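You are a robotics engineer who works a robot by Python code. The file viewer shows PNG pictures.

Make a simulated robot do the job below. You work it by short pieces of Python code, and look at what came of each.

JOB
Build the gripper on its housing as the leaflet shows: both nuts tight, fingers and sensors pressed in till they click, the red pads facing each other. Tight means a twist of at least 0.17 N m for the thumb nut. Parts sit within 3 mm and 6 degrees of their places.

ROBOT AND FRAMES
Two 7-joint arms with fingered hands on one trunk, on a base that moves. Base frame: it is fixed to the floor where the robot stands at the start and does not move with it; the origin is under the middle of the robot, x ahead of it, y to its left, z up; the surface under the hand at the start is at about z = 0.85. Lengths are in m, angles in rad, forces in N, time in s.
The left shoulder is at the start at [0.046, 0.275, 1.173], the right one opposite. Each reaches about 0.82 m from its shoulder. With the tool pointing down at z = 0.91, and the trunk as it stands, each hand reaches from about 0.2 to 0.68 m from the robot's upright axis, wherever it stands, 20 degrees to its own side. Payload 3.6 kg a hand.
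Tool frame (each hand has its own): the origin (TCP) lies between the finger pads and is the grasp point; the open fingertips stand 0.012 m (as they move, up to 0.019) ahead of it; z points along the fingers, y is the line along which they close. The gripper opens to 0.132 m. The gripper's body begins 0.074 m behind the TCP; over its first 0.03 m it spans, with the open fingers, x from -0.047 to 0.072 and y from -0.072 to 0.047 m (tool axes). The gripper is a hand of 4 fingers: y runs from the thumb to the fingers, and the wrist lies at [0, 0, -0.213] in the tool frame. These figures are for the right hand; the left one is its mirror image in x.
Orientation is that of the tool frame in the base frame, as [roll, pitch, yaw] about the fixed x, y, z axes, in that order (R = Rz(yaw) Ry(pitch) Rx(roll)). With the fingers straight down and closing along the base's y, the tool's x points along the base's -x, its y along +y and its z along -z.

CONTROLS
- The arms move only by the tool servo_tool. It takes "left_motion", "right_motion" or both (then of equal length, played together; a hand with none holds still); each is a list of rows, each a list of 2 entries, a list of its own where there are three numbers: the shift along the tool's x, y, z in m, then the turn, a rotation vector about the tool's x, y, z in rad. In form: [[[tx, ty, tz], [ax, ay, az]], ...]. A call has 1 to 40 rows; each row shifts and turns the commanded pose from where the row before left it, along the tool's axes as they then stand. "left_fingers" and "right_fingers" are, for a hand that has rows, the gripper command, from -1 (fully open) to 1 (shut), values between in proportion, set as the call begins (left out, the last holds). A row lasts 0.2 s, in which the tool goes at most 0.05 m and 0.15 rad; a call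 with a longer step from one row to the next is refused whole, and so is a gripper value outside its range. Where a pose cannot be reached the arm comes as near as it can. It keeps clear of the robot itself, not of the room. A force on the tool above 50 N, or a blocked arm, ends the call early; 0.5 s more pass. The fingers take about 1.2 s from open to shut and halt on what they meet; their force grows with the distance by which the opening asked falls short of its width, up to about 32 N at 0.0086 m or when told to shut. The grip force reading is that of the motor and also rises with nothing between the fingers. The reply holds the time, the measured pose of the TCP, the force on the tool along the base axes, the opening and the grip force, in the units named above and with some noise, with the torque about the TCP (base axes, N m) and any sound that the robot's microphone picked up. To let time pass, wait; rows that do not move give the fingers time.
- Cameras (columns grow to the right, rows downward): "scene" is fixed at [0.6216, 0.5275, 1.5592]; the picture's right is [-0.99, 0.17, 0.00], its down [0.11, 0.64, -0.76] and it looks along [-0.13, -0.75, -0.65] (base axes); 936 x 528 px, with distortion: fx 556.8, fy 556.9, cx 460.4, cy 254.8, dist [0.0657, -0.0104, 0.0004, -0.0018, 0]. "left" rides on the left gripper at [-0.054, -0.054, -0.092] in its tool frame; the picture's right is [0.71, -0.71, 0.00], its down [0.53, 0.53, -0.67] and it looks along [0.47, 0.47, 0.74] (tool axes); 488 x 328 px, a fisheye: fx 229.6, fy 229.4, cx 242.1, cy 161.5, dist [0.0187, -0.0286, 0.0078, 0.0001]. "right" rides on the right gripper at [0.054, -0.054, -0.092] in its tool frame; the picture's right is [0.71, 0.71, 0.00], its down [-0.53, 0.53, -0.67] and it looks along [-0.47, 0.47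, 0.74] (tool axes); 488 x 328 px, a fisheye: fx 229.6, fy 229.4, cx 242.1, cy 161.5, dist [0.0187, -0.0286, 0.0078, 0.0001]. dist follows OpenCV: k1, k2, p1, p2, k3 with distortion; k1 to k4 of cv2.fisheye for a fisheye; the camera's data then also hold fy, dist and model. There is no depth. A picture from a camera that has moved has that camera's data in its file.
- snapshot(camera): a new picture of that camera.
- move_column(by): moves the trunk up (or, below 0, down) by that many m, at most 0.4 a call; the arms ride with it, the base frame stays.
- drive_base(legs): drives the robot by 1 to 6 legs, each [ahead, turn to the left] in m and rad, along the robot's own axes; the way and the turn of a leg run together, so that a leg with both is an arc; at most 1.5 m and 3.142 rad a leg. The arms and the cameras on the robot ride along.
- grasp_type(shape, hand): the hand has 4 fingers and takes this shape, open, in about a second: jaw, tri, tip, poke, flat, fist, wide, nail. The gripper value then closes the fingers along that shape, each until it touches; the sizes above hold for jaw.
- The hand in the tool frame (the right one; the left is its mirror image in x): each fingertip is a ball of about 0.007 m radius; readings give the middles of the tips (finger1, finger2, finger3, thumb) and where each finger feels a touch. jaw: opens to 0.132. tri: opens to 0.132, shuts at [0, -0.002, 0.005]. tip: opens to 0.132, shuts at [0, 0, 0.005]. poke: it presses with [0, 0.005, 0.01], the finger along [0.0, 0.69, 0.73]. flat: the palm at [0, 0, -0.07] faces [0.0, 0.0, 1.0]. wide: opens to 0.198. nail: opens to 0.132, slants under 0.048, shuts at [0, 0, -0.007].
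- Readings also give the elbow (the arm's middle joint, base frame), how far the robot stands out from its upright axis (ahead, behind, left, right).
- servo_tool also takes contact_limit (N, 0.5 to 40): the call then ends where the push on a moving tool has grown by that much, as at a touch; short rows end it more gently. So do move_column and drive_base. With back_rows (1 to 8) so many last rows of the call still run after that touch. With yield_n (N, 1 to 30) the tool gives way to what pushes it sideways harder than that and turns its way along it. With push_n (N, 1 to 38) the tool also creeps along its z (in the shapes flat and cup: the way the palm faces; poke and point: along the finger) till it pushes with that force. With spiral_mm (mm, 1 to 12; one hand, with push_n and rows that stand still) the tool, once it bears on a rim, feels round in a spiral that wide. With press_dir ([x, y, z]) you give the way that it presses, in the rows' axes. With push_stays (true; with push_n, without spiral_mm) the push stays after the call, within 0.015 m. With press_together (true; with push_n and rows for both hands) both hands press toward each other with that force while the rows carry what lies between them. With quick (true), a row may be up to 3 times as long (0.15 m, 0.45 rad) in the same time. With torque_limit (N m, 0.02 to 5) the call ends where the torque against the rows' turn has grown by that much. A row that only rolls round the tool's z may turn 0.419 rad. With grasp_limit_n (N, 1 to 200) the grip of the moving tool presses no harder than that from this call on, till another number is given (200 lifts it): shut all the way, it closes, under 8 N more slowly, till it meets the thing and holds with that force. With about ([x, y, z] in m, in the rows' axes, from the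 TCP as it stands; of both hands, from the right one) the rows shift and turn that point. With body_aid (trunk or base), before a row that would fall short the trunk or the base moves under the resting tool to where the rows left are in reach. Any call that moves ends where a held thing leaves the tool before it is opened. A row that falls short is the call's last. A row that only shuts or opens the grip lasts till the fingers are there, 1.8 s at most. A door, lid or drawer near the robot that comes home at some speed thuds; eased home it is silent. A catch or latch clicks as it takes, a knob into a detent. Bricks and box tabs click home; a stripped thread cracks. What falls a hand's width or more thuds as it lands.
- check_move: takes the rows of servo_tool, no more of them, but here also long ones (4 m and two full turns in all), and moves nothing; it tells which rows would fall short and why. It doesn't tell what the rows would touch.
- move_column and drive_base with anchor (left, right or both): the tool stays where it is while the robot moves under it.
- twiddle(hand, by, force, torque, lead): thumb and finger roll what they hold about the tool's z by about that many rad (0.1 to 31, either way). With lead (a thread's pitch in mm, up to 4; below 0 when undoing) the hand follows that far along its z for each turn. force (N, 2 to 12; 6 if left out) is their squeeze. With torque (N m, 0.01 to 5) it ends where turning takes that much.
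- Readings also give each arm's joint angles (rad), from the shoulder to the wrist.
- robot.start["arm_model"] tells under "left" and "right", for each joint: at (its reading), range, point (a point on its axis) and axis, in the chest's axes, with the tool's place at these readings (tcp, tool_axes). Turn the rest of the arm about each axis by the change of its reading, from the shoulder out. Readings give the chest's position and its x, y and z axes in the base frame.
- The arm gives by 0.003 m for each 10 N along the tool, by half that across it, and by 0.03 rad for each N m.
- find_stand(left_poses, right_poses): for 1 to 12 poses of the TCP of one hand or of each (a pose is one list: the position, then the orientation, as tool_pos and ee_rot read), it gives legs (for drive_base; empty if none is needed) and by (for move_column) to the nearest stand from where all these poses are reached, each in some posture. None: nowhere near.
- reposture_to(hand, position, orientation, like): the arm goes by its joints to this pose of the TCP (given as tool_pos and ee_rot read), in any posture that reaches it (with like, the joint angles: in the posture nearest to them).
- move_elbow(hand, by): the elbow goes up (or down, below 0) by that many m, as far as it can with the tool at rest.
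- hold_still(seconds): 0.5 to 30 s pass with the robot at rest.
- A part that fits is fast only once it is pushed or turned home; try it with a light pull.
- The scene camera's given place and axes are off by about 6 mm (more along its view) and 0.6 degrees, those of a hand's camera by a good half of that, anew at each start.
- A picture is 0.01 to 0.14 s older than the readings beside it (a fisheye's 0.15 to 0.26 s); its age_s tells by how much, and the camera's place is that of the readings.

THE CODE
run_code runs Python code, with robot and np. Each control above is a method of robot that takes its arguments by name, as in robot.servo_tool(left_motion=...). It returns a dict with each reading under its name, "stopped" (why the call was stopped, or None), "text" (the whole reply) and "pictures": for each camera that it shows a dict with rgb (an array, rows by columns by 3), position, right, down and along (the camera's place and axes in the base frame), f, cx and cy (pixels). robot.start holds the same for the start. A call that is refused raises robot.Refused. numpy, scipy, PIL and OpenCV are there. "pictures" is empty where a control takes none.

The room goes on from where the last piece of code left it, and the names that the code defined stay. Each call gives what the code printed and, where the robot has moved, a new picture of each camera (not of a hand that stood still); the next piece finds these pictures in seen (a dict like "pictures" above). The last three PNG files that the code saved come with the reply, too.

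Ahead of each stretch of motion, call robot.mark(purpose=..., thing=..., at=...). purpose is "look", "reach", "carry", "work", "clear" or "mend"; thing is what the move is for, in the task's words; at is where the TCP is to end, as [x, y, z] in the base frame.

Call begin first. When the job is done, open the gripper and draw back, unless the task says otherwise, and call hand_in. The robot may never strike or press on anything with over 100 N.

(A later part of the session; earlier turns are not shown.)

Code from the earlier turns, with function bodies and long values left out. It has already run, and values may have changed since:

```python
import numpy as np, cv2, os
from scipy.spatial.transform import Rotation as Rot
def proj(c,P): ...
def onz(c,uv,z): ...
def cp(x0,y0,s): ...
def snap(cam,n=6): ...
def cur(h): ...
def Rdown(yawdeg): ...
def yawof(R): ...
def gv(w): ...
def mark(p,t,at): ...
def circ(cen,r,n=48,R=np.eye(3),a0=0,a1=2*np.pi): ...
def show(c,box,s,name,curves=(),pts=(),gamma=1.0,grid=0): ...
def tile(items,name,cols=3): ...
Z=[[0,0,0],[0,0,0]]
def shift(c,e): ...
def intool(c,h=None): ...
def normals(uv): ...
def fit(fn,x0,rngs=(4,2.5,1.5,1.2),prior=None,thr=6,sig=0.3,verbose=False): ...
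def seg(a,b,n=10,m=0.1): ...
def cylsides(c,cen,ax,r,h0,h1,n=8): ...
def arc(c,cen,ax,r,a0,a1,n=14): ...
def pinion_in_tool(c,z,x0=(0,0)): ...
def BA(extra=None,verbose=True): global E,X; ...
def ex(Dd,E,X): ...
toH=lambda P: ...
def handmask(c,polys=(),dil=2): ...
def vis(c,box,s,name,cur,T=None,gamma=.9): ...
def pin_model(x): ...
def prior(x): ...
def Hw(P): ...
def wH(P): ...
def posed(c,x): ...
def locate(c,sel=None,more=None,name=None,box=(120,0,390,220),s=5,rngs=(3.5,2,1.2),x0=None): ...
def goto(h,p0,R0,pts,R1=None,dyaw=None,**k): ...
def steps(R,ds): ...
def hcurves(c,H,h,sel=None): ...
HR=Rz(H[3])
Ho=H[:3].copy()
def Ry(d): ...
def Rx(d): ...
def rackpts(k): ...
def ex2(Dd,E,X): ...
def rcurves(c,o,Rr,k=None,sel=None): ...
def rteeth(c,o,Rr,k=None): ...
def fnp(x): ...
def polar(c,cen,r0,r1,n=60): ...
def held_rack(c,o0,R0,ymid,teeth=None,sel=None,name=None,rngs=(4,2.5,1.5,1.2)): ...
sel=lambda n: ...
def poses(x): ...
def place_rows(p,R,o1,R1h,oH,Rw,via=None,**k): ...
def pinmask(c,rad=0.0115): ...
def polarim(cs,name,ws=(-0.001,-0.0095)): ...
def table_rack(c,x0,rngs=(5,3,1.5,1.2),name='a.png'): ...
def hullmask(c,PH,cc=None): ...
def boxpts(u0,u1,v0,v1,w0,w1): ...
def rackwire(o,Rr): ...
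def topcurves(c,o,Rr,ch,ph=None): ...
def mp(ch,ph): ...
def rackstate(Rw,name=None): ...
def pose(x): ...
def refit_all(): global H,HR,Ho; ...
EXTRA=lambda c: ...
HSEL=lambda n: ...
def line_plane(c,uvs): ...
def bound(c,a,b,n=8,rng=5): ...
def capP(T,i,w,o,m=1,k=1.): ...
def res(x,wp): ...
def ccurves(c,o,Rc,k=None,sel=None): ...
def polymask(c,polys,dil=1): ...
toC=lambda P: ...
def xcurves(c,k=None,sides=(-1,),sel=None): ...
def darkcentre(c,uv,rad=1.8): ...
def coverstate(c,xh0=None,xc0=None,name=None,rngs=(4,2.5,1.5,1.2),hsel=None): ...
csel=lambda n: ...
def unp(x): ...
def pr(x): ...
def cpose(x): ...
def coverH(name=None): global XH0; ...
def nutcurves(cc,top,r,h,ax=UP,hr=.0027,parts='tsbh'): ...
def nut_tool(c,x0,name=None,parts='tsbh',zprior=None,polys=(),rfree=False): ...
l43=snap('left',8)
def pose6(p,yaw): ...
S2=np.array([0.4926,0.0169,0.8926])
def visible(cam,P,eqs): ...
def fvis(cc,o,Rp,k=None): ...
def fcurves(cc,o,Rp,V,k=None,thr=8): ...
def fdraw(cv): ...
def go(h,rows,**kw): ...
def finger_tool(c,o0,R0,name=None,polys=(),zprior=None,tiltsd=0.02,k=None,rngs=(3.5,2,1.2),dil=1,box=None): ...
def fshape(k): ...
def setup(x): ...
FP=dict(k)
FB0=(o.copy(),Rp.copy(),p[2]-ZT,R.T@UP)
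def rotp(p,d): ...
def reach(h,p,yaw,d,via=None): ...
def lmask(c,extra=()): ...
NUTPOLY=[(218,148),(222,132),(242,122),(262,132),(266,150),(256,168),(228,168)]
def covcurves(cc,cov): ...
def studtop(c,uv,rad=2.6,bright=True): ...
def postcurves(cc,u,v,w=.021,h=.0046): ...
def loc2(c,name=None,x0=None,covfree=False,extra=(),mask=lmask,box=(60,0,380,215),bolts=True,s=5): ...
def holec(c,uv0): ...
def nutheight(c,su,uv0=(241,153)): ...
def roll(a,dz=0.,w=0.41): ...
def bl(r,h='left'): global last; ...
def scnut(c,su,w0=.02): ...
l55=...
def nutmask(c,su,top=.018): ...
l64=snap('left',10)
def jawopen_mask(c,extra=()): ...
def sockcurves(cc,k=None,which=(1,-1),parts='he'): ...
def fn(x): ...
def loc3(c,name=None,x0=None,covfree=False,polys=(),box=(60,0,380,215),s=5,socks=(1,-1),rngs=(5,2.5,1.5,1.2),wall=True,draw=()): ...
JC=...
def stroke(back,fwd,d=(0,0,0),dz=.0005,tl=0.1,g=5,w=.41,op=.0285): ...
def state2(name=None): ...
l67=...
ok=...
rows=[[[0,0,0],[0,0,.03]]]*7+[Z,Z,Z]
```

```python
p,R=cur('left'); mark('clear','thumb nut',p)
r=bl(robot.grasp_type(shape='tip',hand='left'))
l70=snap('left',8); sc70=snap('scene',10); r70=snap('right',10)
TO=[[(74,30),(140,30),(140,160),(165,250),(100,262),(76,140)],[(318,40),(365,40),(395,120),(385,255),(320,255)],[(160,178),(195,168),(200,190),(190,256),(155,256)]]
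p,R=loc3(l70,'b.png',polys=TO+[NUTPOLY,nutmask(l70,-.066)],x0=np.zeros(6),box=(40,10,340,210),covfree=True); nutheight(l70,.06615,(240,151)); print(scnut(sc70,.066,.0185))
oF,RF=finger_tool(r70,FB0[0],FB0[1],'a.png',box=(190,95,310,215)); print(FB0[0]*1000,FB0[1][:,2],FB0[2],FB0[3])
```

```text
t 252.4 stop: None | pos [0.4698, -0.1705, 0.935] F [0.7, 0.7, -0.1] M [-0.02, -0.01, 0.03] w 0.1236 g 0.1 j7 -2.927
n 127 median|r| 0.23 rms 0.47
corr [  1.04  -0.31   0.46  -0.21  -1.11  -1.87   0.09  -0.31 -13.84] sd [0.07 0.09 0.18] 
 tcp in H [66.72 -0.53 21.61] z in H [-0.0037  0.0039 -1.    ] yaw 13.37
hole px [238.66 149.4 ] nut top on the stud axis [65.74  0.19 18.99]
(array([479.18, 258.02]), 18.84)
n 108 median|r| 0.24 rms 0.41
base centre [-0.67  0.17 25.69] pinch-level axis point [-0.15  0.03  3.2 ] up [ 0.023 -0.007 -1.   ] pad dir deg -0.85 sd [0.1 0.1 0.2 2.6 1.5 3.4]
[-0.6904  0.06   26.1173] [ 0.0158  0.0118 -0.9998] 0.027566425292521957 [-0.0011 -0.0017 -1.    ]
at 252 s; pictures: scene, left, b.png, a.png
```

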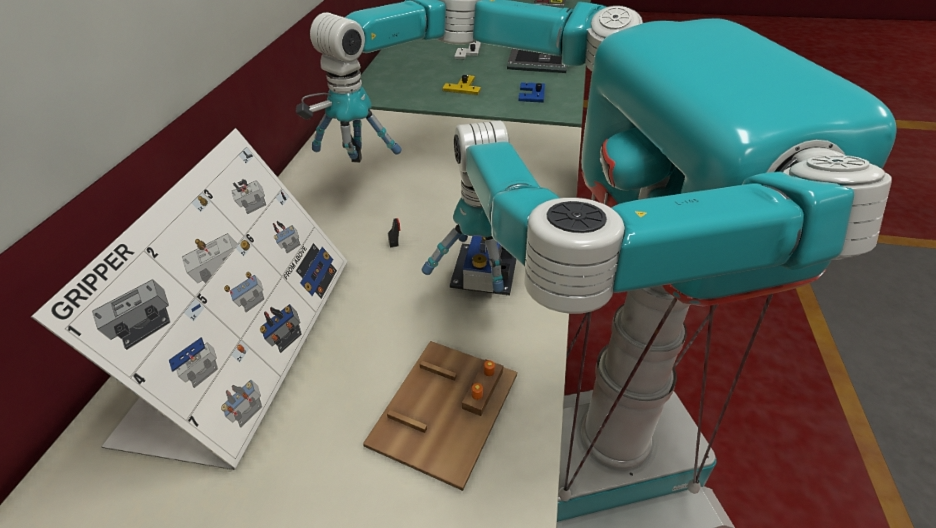

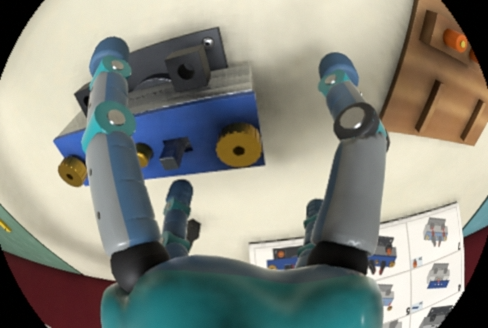

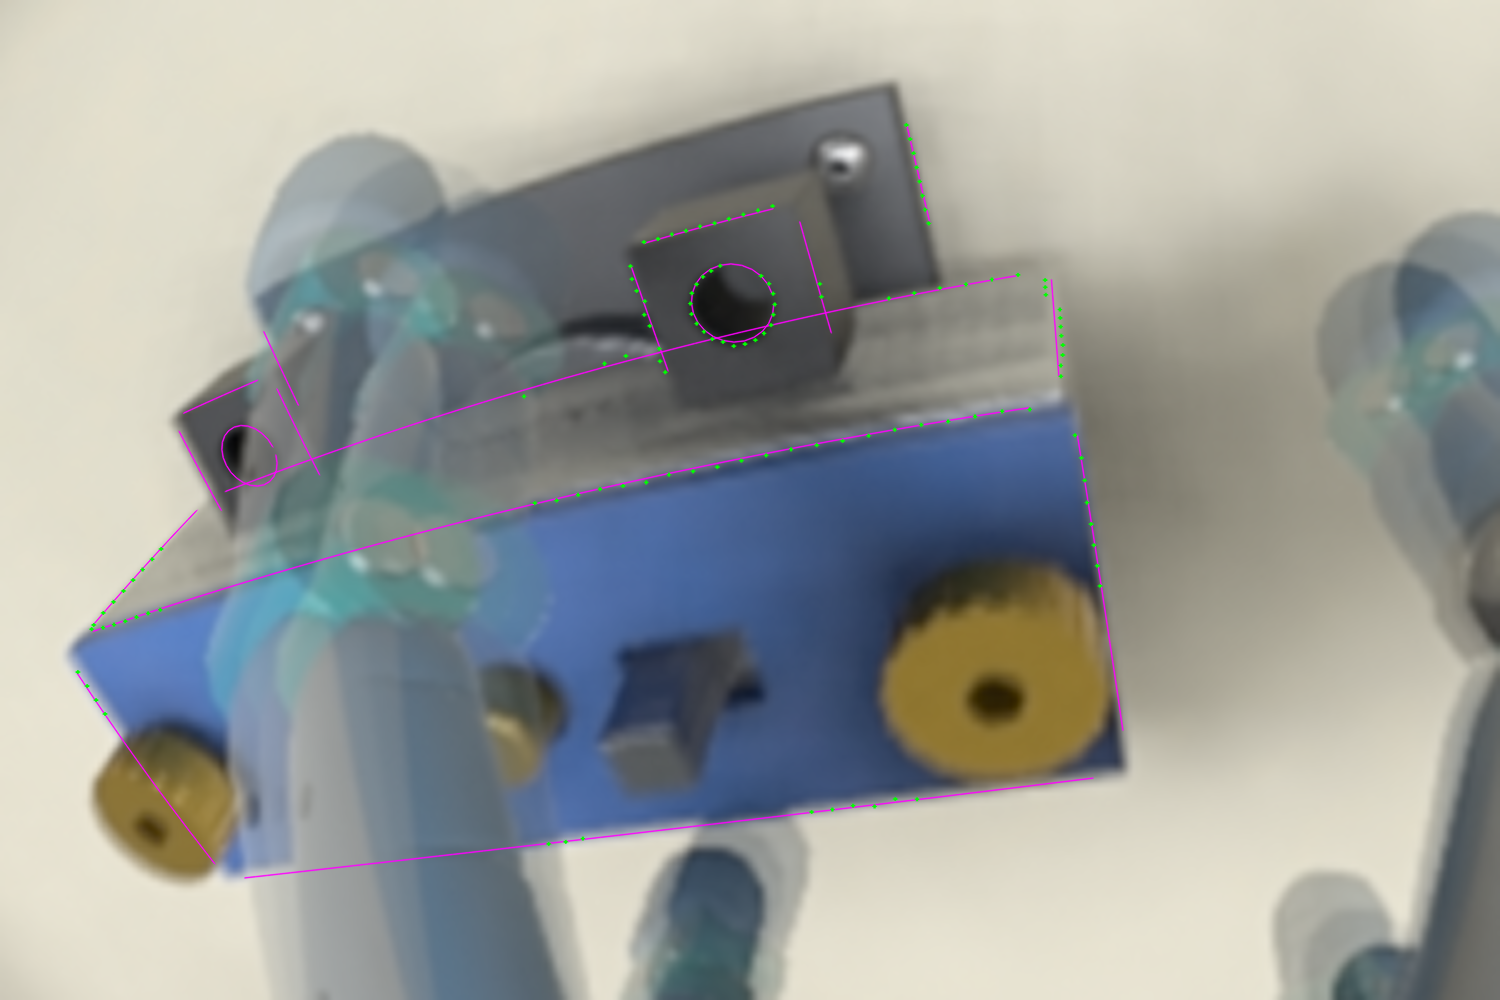

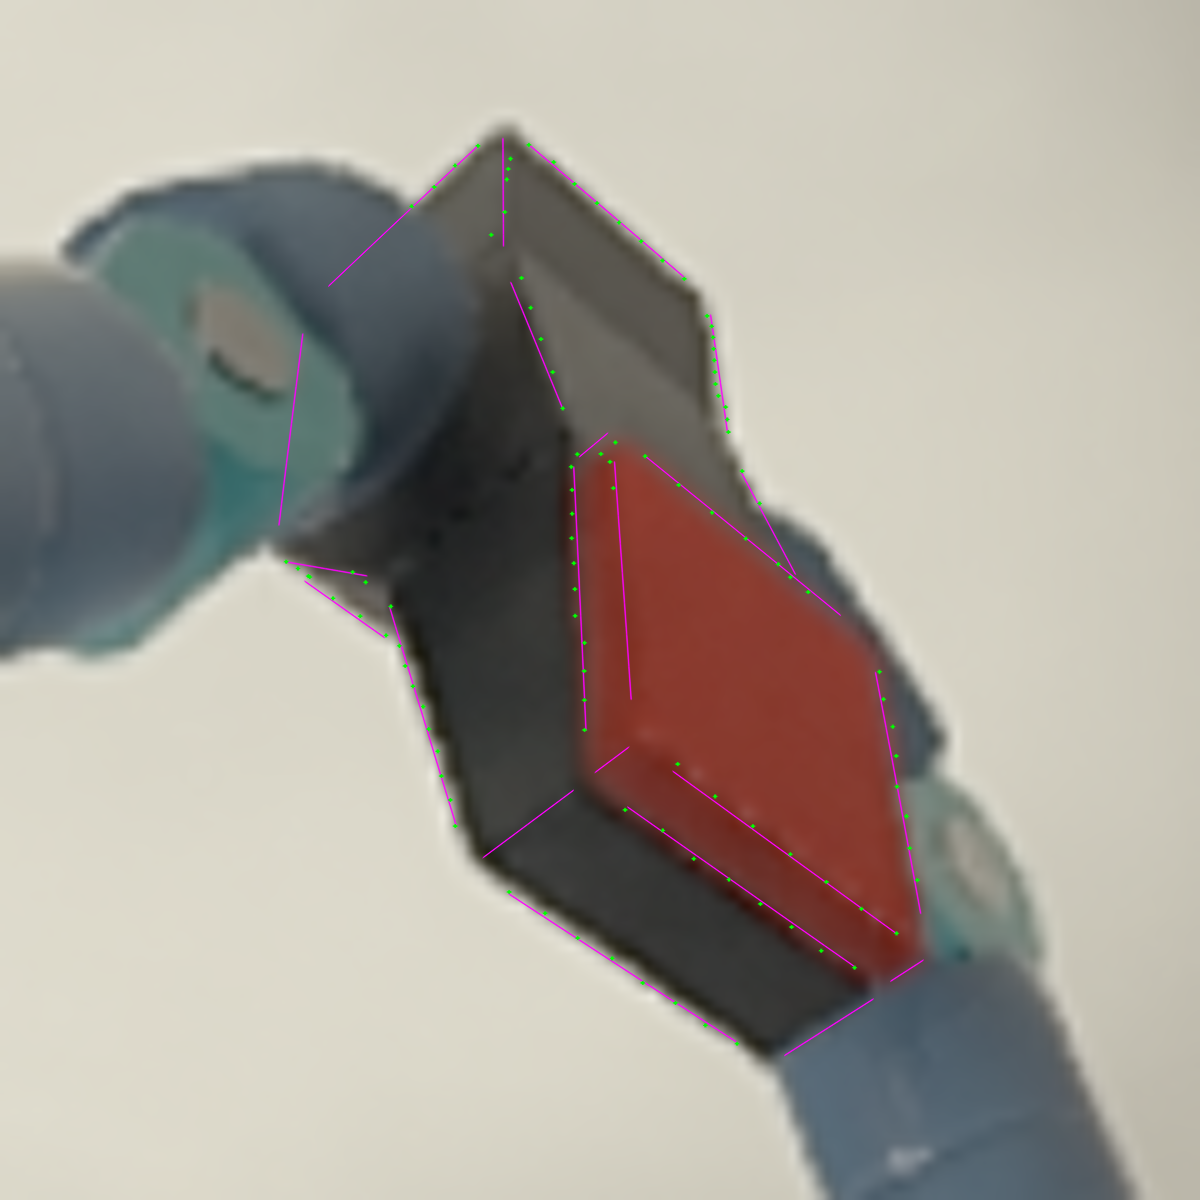

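```python
PW=.021; PH=.0045
def postwire(cc,u,v,h=None,w=None,w0=.0045):
    h=h or PH; w=w or PW; cl=wH(cc['position'])-[u,v,0]; out=[]; P=np.array([(-h,-h),(h,-h),(h,h),(-h,h)]); N=np.array([(0,-1),(1,0),(0,1),(-1,0)])
    face=[(cl[:2]-N[i]*h)@N[i]>0 for i in range(4)]
    for i in range(4):
        a,b=P[i]+[u,v],P[(i+1)%4]+[u,v]
        out.append((proj(cc,Hw(seg((*a,w),(*b,w),6,.18))),dict(thr=5,w=.5 if face[i] else 1.)))
        if face[i]!=face[i-1]: out.append((proj(cc,Hw(seg((*a,w0+.004),(*a,w-.001),7,0))),dict(thr=5)))
    return out
def postfit(cs_,u0,v0,name=None,free=False):
    def fn(x): return [(c,uv,o) for c in cs_ for uv,o in postwire(c['cal'],*x)]
    x0=np.array([u0,v0,PH,PW]); x,sd,T=fit(fn,x0,rngs=(4,2.5,1.3),prior=lambda x:(x-x0)/np.array([.003,.001,.0003 if free else 2e-5,.001 if free else 1e-4]),verbose=True)
    print('post',np.round(x*1000,2),np.round(sd*1000,2))
    it=[]
    for c in cs_:
        uv=proj(c['cal'],Hw([x[0],x[1],.014])).astype(int); it.append((c,(uv[0]-26,uv[1]-26,uv[0]+26,uv[1]+26),10,[u for u,o in postwire(c['cal'],*x)],(),.6))
    return x,it
xb,i1=postfit([l55,l64,l43],.0276,.0008,free=True)
xa,i2=postfit([l67],-.023,-.0005); xb2,i3=postfit([l70],.025,0.0005)
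tile(i1+i2+i3,'a.png',3)
```

```text
n 107 median|r| 0.31 rms 0.66
post [27.53  0.35  4.57 20.28] [0.05 0.04 0.02 0.09]
n 36 median|r| 0.16 rms 0.59
post [-20.93   1.74   4.5   20.98] [0.14 0.12 0.02 0.1 ]
n 34 median|r| 0.15 rms 0.32
post [24.68 -0.32  4.52 21.03] [0.09 0.12 0.02 0.1 ]
at 252 s; pictures: a.png
```

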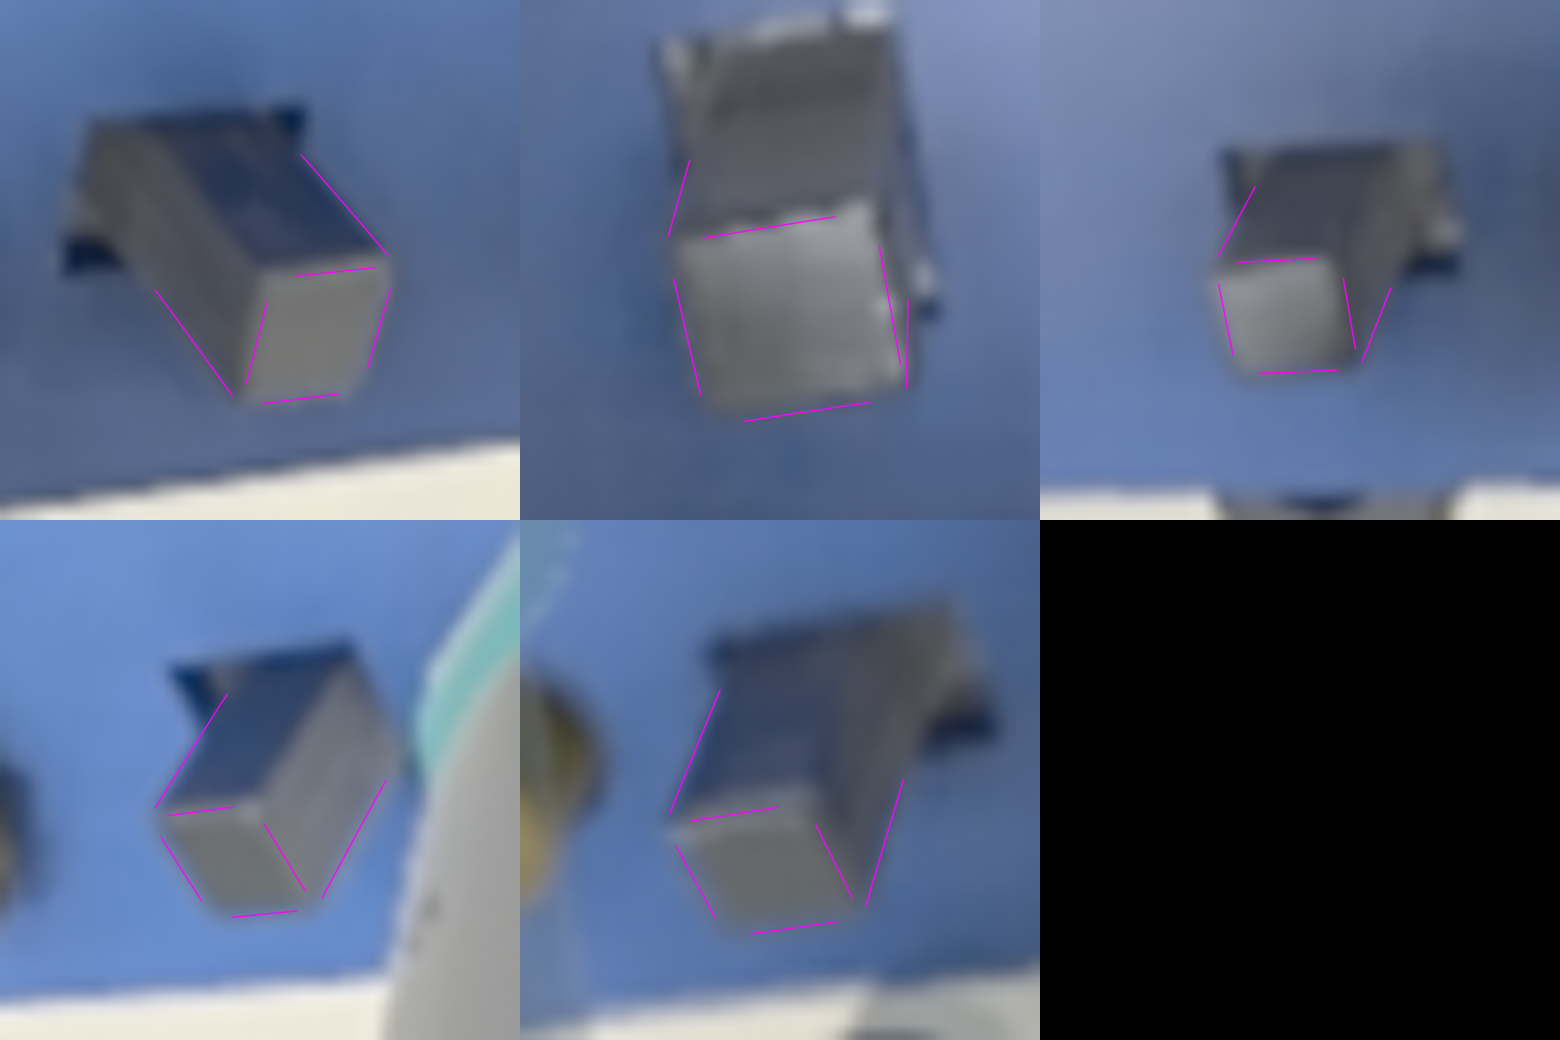

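```python
PW=.0204
pL,RL=cur('left'); pR,RR=cur('right')
tgL=S2+np.array([.0012,-.0005,.027]); tgR=Hw([-.022,.0008,.057])
yL=yawof(RL); yR=yawof(RR); print(yL,yR)
N=24
rowsL=goto('left',pL,RL,[pL+[0,0,.06],np.r_[tgL[:2],0.975],tgL],Rdown(190),dyaw=190-yL,rnd=0.03,turn=(.12,1.),n=N)
rowsR=goto('right',pR,RR,[np.r_[tgR[:2],0.997],tgR],Rdown(68.8),dyaw=428.8-yR,rnd=0.03,turn=(0,.92),n=N)
print(max(np.linalg.norm(r_[1]) for r_ in rowsL),max(np.linalg.norm(r_[1]) for r_ in rowsR))
if max(np.linalg.norm(r_[1]) for r_ in rowsL)>.149:
    N=27
    rowsL=goto('left',pL,RL,[pL+[0,0,.06],np.r_[tgL[:2],0.975],tgL],Rdown(190),dyaw=190-yL,rnd=0.03,turn=(.12,1.),n=N)
    rowsR=goto('right',pR,RR,[np.r_[tgR[:2],0.997],tgR],Rdown(68.8),dyaw=428.8-yR,rnd=0.03,turn=(0,.92),n=N)
print(N,max(np.linalg.norm(r_[1]) for r_ in rowsL))
print(robot.check_move(left_motion=rowsL,right_motion=rowsR)['text'])
def trace(p,R,rows):
    out=[]
    for d,a in rows: p=p+R@np.array(d); R=R@Rot.from_rotvec(a).as_matrix(); out.append((p,R))
    return out
for (a,Ra),(b,Rb) in list(zip(trace(pL,RL,rowsL),trace(pR,RR,rowsR)))[:12]: print(np.round(wH(a)*1000),round(yawof(Ra)),np.round(wH(b)*1000),round(np.linalg.norm(a-b),3))
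```

```text
13.476884553920016 344.70761037104876
0.15976059393418957 0.0727980982453719
27 0.1405233665916211
every row is in reach
left fingertips at the last pose, as now bent (base frame): [[0.587, 0.032, 0.927], [0.482, 0.085, 0.913], [0.402, -0.001, 0.926], [0.507, -0.054, 0.913]]
right fingertips at the last pose, as now bent (base frame): [[0.464, -0.183, 0.968], [0.449, -0.258, 0.967], [0.407, -0.331, 0.97], [0.425, -0.249, 0.967]]
[67.  1. 26.] 13 [-142. -281.   81.] 0.354
[67.  1. 35.] 13 [-138. -271.   81.] 0.343
[67.  1. 46.] 13 [-132. -259.   81.] 0.329
[67.  1. 58.] 15 [-127. -247.   81.] 0.316
[70.  1. 68.] 23 [-122. -235.   81.] 0.305
[78.  3. 76.] 31 [-117. -223.   81.] 0.299
[89.  6. 78.] 39 [-112. -210.   81.] 0.295
[100.   9.  78.] 47 [-107. -198.   81.] 0.292
[111.  11.  76.] 55 [-101. -186.   81.] 0.29
[122.  14.  75.] 63 [ -96. -174.   82.] 0.288
[133.  17.  74.] 72 [ -91. -162.   82.] 0.287
[144.  19.  73.] 80 [ -86. -150.   82.] 0.285
at 252 s; pictures: scene
```

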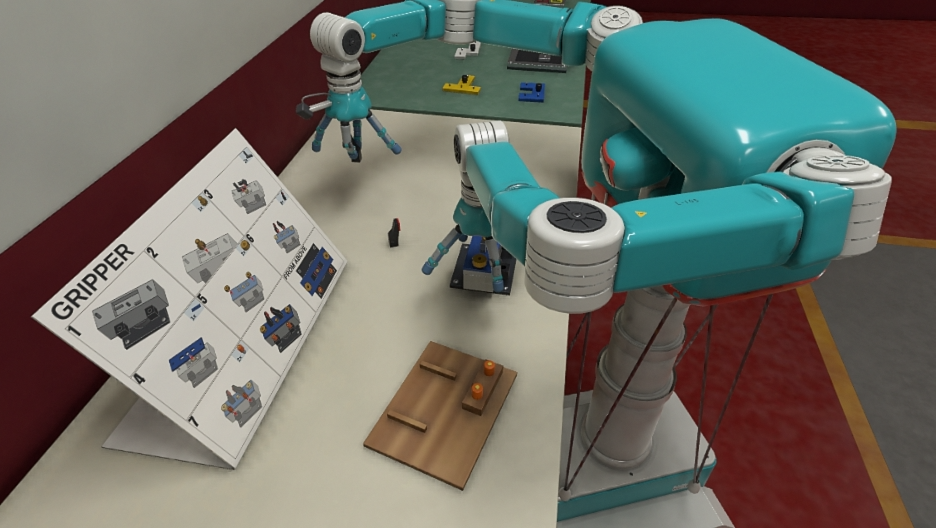

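```python
mark('carry','finger',Hw([-.022,.0008,.033]))
r=robot.servo_tool(left_motion=rowsL+[Z,Z],right_motion=rowsR+[Z,Z],left_fingers=gv(.028)); bl(r,'left'); bl(r,'right')
r71=snap('right',10); l71=snap('left',10); sc71=snap('scene',10)
show(r71,(100,0,420,220),5,'a.png',gamma=.6); show(sc71,(435,170,545,302),10,'b.png',gamma=.8);
```

```text
t 258.4 stop: None | pos [0.4943, 0.015, 0.9187] F [0.1, -0.5, 0.0] M [0.04, 0.03, -0.01] w 0.0283 g 0.0 j7 -0.155
t 258.4 stop: None | pos [0.4358, -0.2544, 0.9717] F [0.4, 0.5, 0.8] M [-0.04, -0.01, 0.0] w 0.012 g 9.1 j7 -1.004
   > right_touch: [-, [-0.0001, 0.0088, 0.0059], -, [-0.0002, -0.0076, 0.005]]
at 258 s; pictures: scene, right, left, a.png, b.png
```

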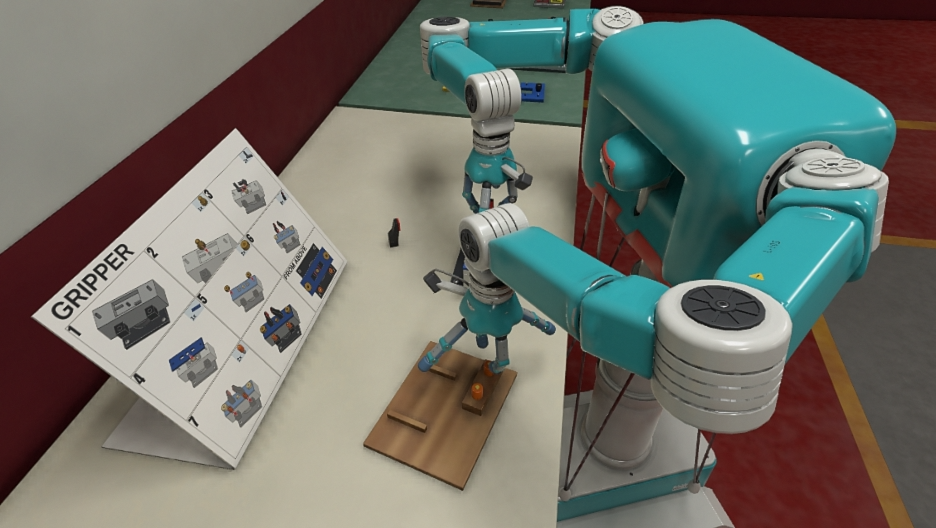

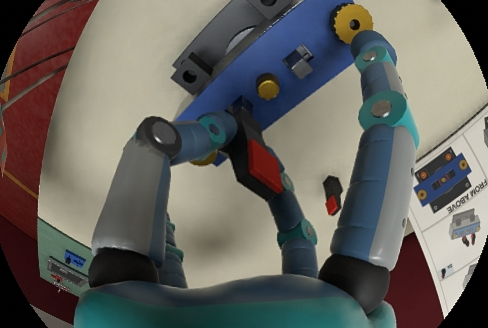

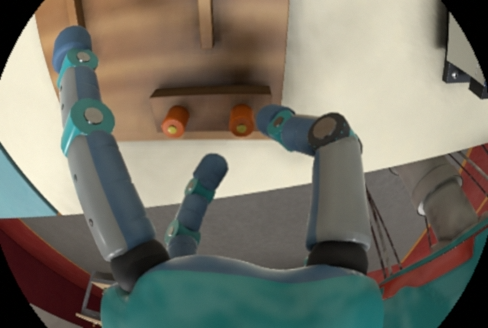

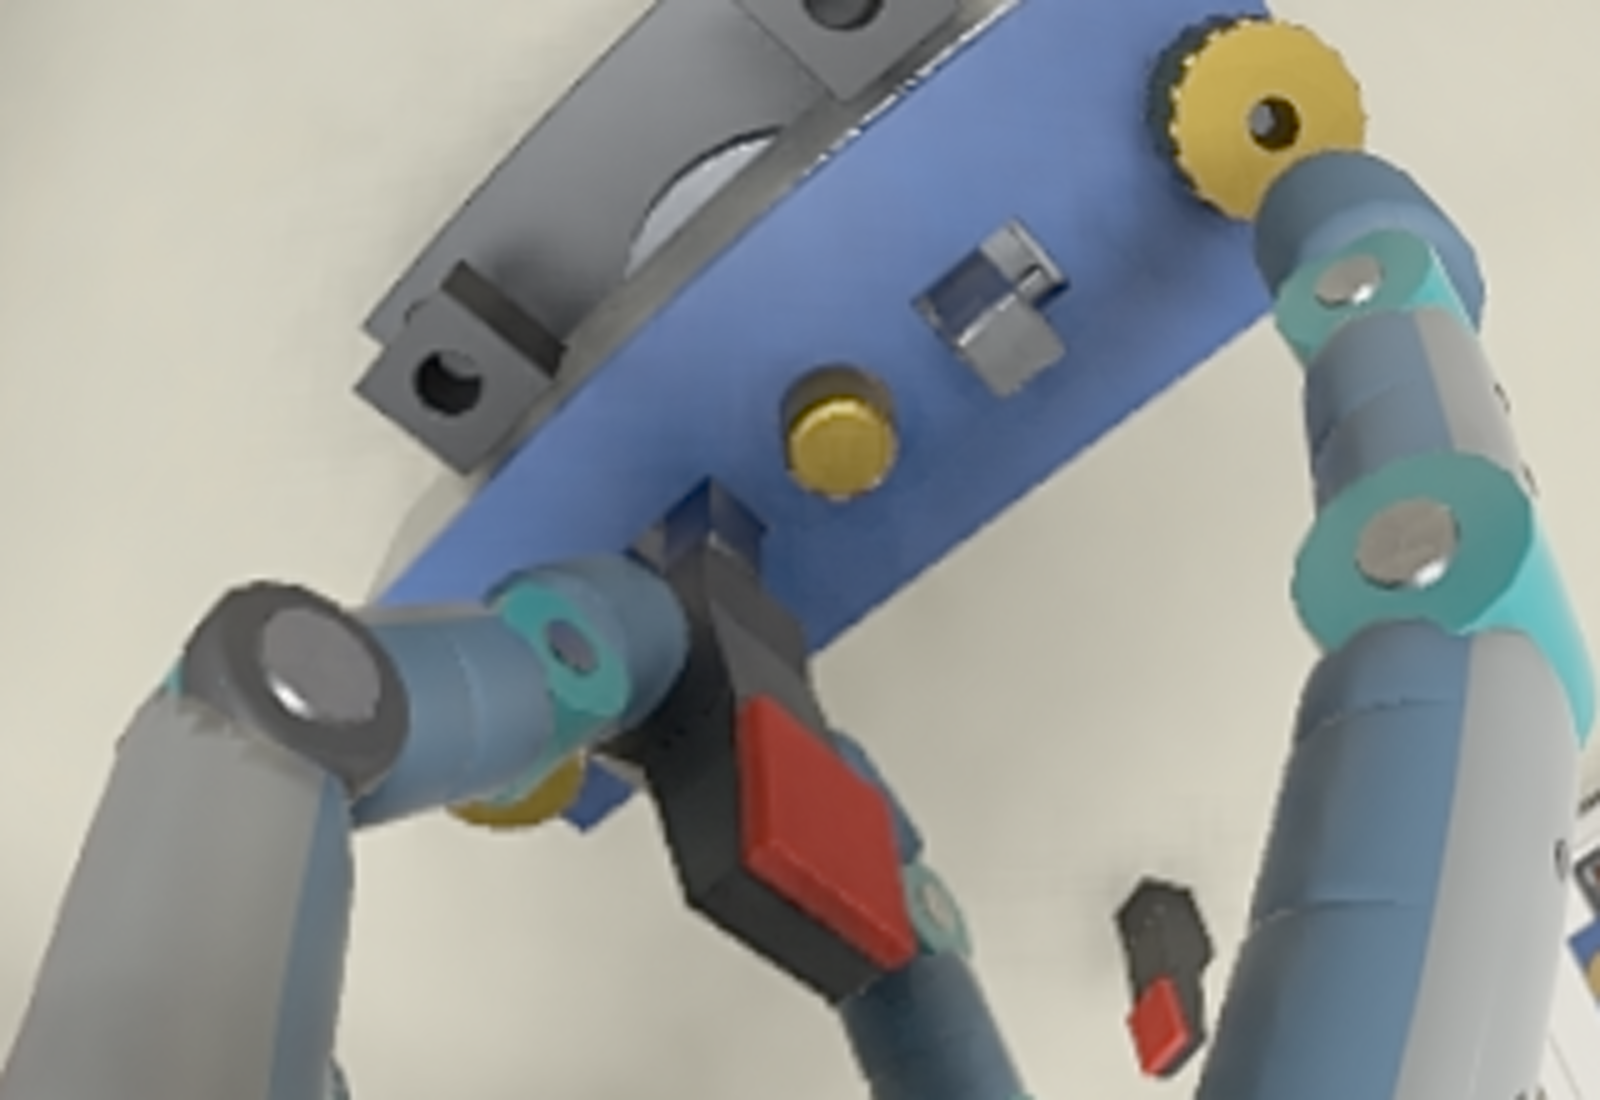

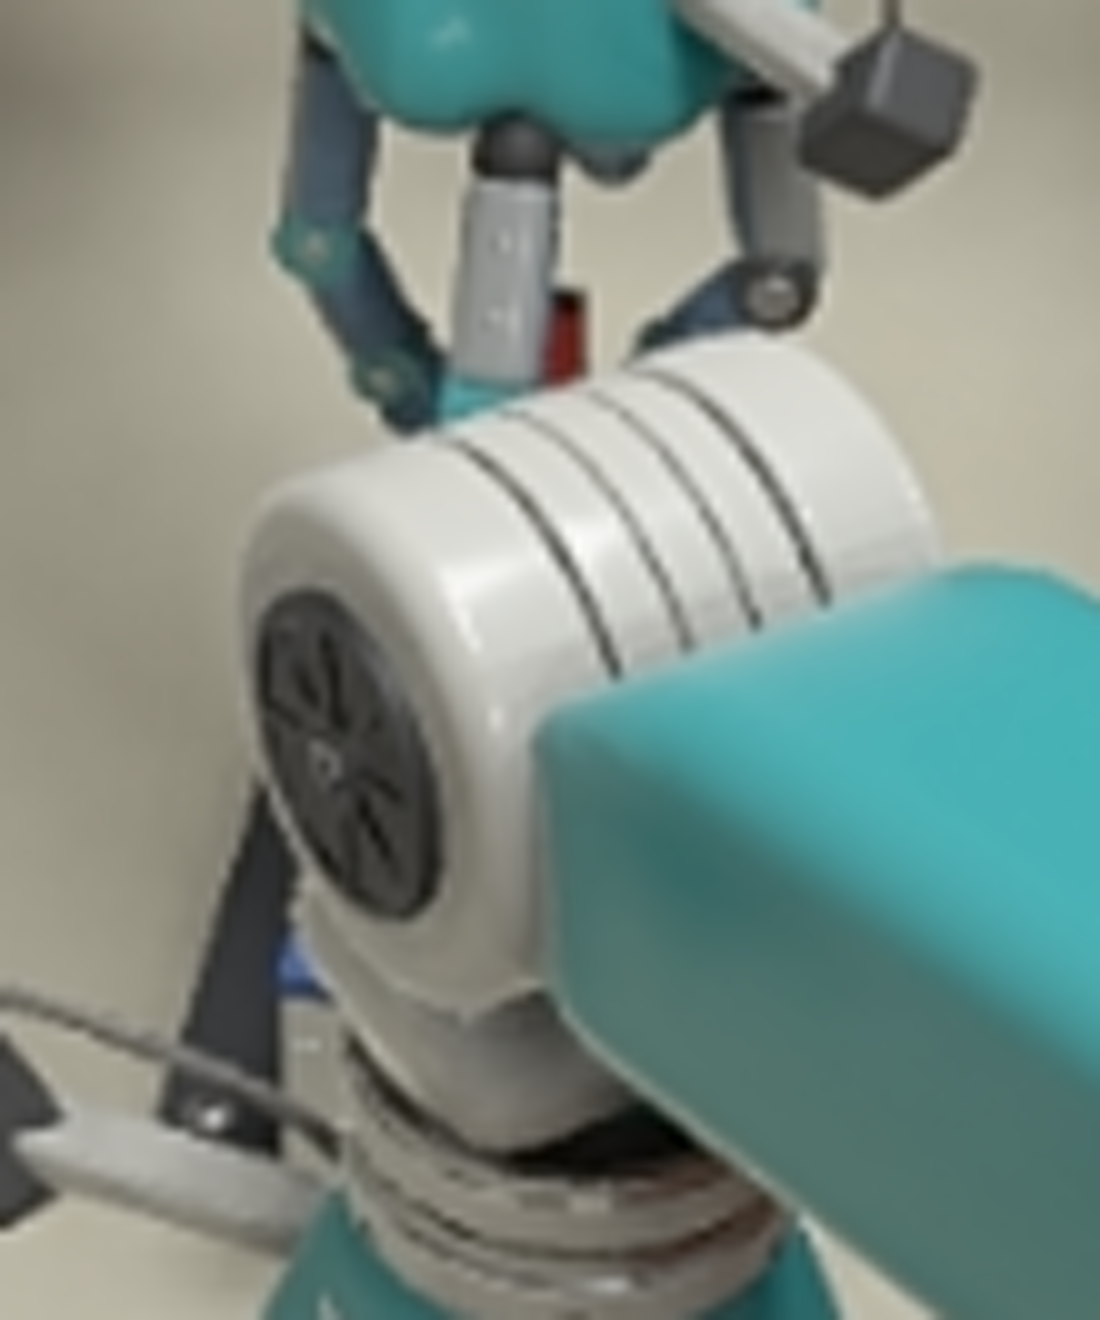

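```python
RH=[[(92,250),(122,148),(140,118),(160,114),(176,120),(198,118),(212,109),(228,111),(239,122),(236,138),(214,156),(172,166),(168,250)],[(350,44),(362,29),(380,31),(398,52),(398,80),(410,100),(421,135),(400,270),(328,262),(340,200),(360,135),(356,100),(358,70)],[(262,145),(280,152),(298,185),(318,235),(318,275),(280,275),(268,200)]]
def partpoly(c,o,Rp): return cv2.convexHull(np.round(proj(intool(c),np.concatenate(fshape(FP)[1])@Rp.T+o)).astype(np.int32))[:,0].tolist()
oF,RF=finger_tool(r71,oF,RF,None,polys=[RH[0]],rngs=(2,1.2))
p,R=loc3(r71,'a.png',polys=RH+[partpoly(r71,oF,RF),nutmask(r71,-.066),nutmask(r71,.066)],x0=np.zeros(6),box=(140,0,420,190),covfree=True,draw=[circ((s*.06615,.0001,.0183),.0031,20) for s in (1,-1)]+[circ((0,0,.014),.0065,30)])
polymask(r71,RH+[partpoly(r71,oF,RF)],dil=1)
xb,i1=postfit([r71],.0245,0.); xa,i2=postfit([r71],-.022,.0008)
tile(i1+i2,'b.png',2)
print('part base in H',wH(p+R@oF)*1000)
```

```text
n 105 median|r| 0.18 rms 0.4
base centre [-0.61  0.51 25.36] pinch-level axis point [0.   0.09 2.87] up [ 0.027 -0.019 -0.999] pad dir deg -0.51 sd [0.1 0.1 0.2 3.  2.  3.2]
n 156 median|r| 0.18 rms 0.35
corr [  0.4   -0.42  -1.29  -0.    -0.63   0.94  -0.45   0.29 -10.28] sd [0.11 0.12 0.19] 
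 tcp in H [-21.74   1.55  55.83] z in H [ 0.0015  0.0026 -1.    ] yaw 68.73
n 37 median|r| 0.4 rms 0.48
post [24.66 -0.29  4.53 20.43] [0.06 0.1  0.02 0.1 ]
n 14 median|r| 0.14 rms 0.53
post [-21.33   1.1    4.49  20.39] [0.28 0.29 0.02 0.1 ]
part base in H [-22.308    1.1098  30.4683]
at 258 s; pictures: a.png, b.png
```

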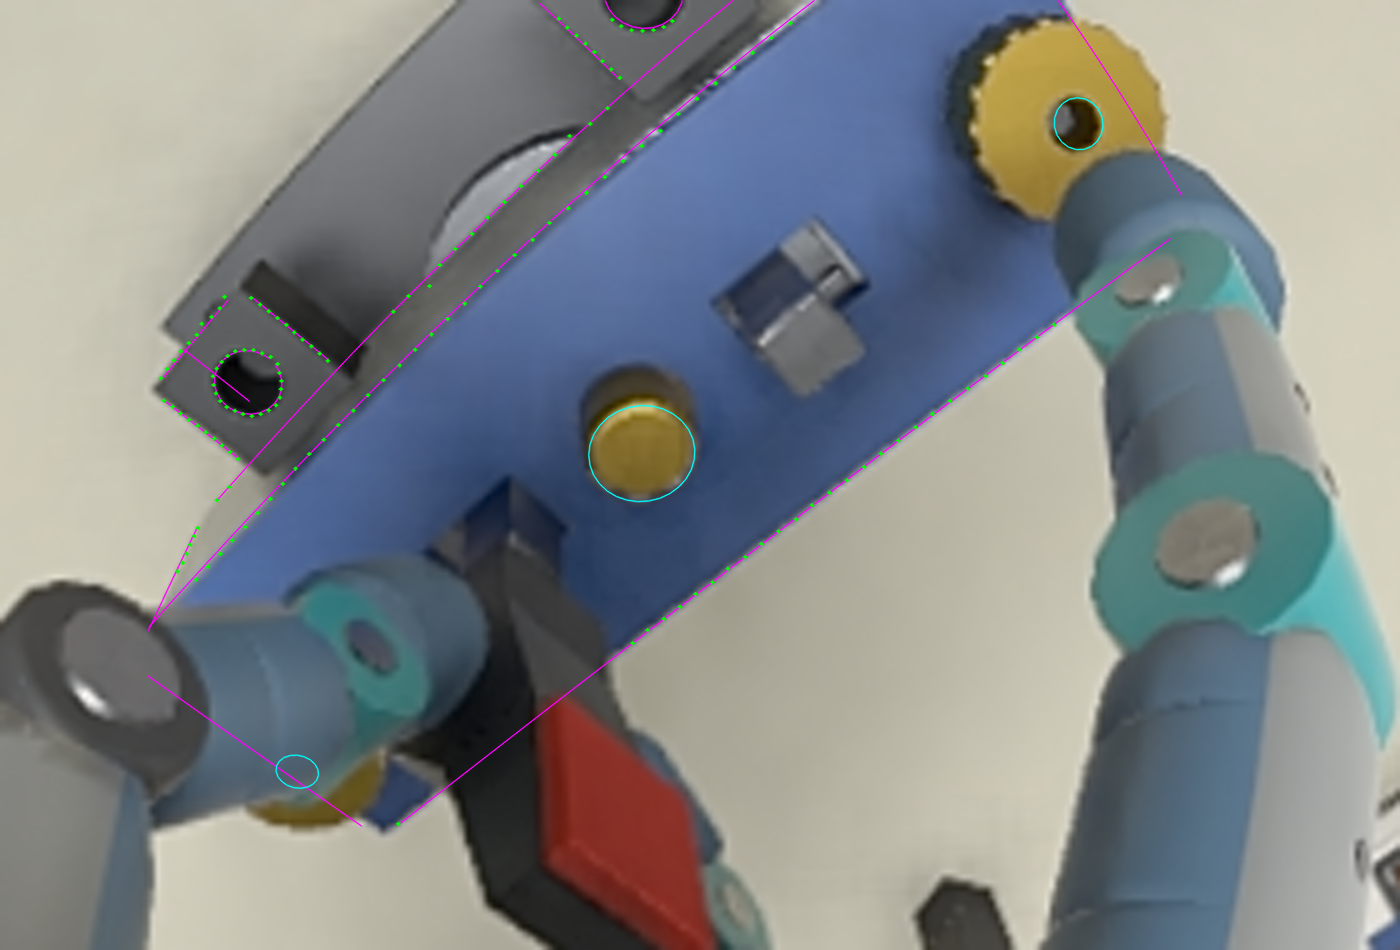

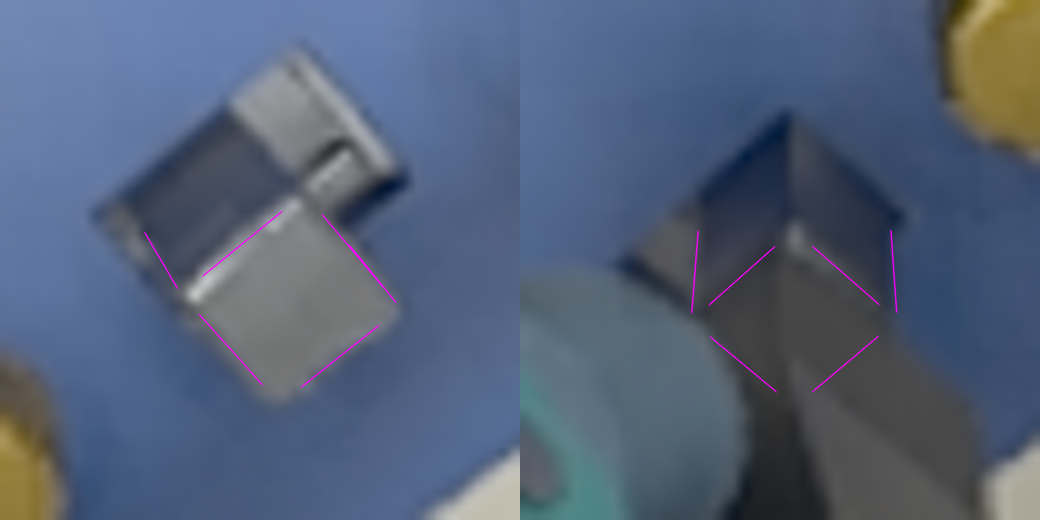

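```python
cc=r71['cal']; uv=proj(cc,Hw([xa[0],xa[1],.014])).astype(int); f=cp(uv[0]-26,uv[1]-26,10); g=lambda x,y:f(x-520,y)
for nm,q,w in (('slot near corner',(787,109),.004),('slot right corner',(907,216),.004),('slot left corner',(620,262),.004),('post top near corner',(795,232),.0199),('post left edge',(698,200),.004),('post right edge',(887,220),.004)):
    print(nm,np.round(wH(onz(cc,g(*q),Ho[2]+w))*1000,2))
print('part near corner',np.round(wH(onz(cc,g(778,246),Ho[2]+.0295))*1000,2),np.round(wH(onz(cc,g(778,246),Ho[2]+.0285))*1000,2))
uvb=proj(cc,Hw([xb[0],xb[1],.014])).astype(int); fb_=cp(uvb[0]-26,uvb[1]-26,10)
for nm,q,w in (('B slot corners',(92,217),.004),('',(298,43),.004),('',(412,180),.004),('B top corners',(185,297),.0204),('',(298,193),.0204),('',(402,312),.0204),('',(281,407),.0204)):
    print(nm,np.round(wH(onz(cc,fb_(*q),Ho[2]+w))*1000,2))
show(r71,(215,85,270,135),24,'a.png',[proj(cc,Hw(np.array([(-.0221+a,.0012+b,w) for a,b,w in ((.0045,.0045,.004),(.0045,.0045,.0204),(-.0045,.0045,.0204),(-.0045,.0045,.004))]))),proj(cc,Hw(np.array([(-.0221+a,.0012+b,w) for a,b,w in ((.0045,.0045,.0204),(.0045,-.0045,.0204),(.0045,-.0045,.004))])))],gamma=.5);
```

```text
slot near corner [-16.87   6.19   4.  ]
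slot right corner [-16.85  -5.24   4.  ]
slot left corner [-33.21   6.19   4.  ]
post top near corner [-17.07   5.2   19.9 ]
post left edge [-25.96   5.66   4.  ]
post right edge [-18.03  -4.51   4.  ]
part near corner [-14.73   8.84  29.5 ] [-15.12   8.47  28.5 ]
B slot corners [18.02  5.6   4.  ]
 [35.07  5.78  4.  ]
 [35.03 -5.93  4.  ]
B top corners [20.2   3.89 20.4 ]
 [28.95  4.44 20.4 ]
 [29.12 -5.11 20.4 ]
 [20.1  -5.06 20.4 ]
at 258 s; pictures: a.png
```

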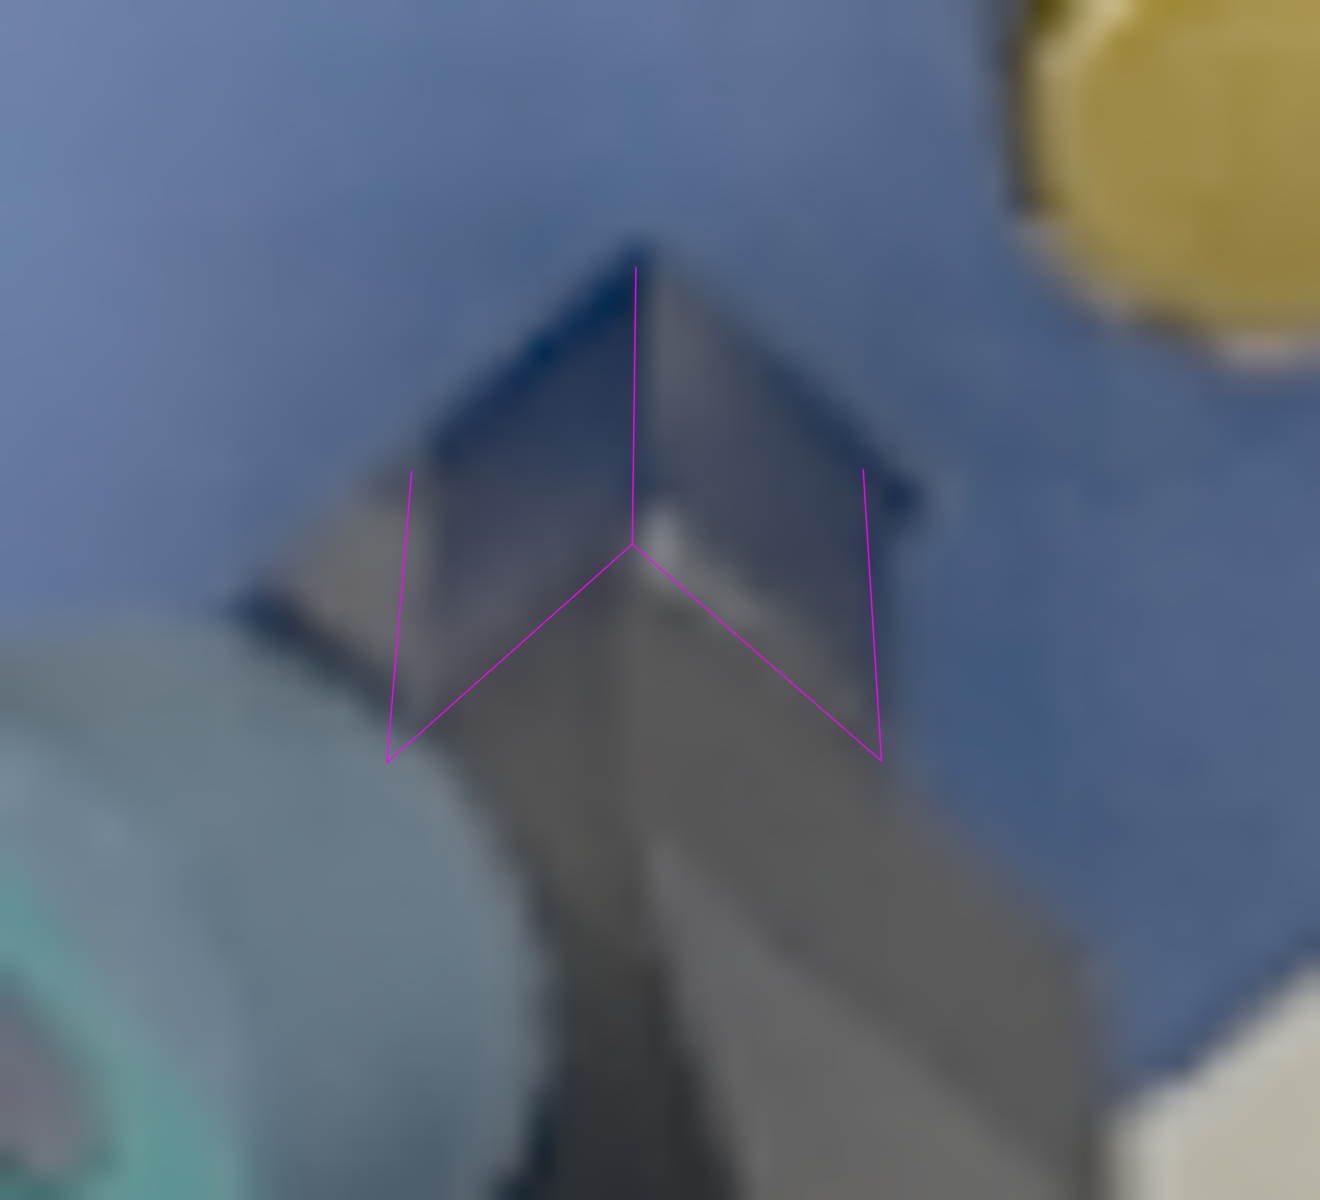

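```python
COV=np.array([0.0002,0.0002,-.009])
p,R=r71['p'],r71['R']
rows=steps(R,[HR@np.array(d) for d in [(.0008,0,-.002),(.0003,0,-.003),(0,0,-.0015)]])
r=go('right',rows+[Z,Z])
r72=snap('right',10)
oF,RF=finger_tool(r72,oF,RF,None,polys=[RH[0]],rngs=(2,1.2))
p,R=loc3(r72,None,polys=RH+[partpoly(r72,oF,RF),nutmask(r72,-.066),nutmask(r72,.066)],x0=np.zeros(6),covfree=True)
cc=r72['cal']; PA=np.array([-.0216,.00075])
def postdraw(cc,P): return [proj(cc,Hw(np.array([(P[0]+a,P[1]+b,w) for a,b,w in pts]))) for pts in (((.0045,.0045,.004),(.0045,.0045,.0204),(-.0045,.0045,.0204),(-.0045,.0045,.004)),((.0045,.0045,.0204),(.0045,-.0045,.0204),(.0045,-.0045,.004)))]
ct=intool(r72)
show(r72,(215,85,270,135),24,'a.png',postdraw(cc,PA)+[(u,(0,255,255)) for u in fdraw(fcurves(ct,oF,RF,fvis(ct,oF,RF)))],gamma=.5)
def truebase(o):   # the fit reads about 1.3 mm short along the line of sight
    cam=intool(r72)['position']; return cam+(o-cam)*(1+.0013/(o-cam)[2])
print('part base in H',wH(p+R@oF)*1000,wH(p+R@truebase(oF))*1000)
```

```text
t 259.5 stopped: None | tool_pos=[0.4366, -0.2525, 0.9658] wrist_force=[0.5, -0.5, 0.4] moment=[0.0, -0.01, 0.0] width=0.012 gripper_force=9.3 joint angles=[1.429, 0.648, -1.152, 2.079, -1.576, 1.662, -1.004]
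   > right_touch: [-, [0.0003, 0.0086, 0.0052], -, [0.0006, -0.0082, 0.0051]]
   > right joints allow a turn about the tool's z of: [4.014, -1.92]
   pose [ 0.4363 -0.2519  0.9654] yaw 68.76 z [-0.0036  0.0027 -1.    ] tips [[0.0752, 0.0002, 0.0036], [-0.0001, 0.0132, 0.0049], [-0.0837, -0.0003, 0.0014], [-0.0003, -0.0118, 0.0053]]
n 98 median|r| 0.21 rms 0.4
base centre [-0.69  0.84 25.5 ] pinch-level axis point [-0.09  0.34  3.02] up [ 0.027 -0.022 -0.999] pad dir deg -0.65 sd [0.1 0.1 0.2 3.5 2.2 3.3]
n 151 median|r| 0.16 rms 0.37
corr [ -0.     0.27  -1.17  -0.19  -0.99   0.22   0.2    0.14 -11.  ] sd [0.1  0.11 0.17] 
 tcp in H [-20.66   1.97  50.09] z in H [ 0.0014  0.0033 -1.    ] yaw 68.77
part base in H [-21.3073   1.2135  24.5853] [-21.9084   0.6307  23.2825]
at 260 s; pictures: scene, right, a.png
```

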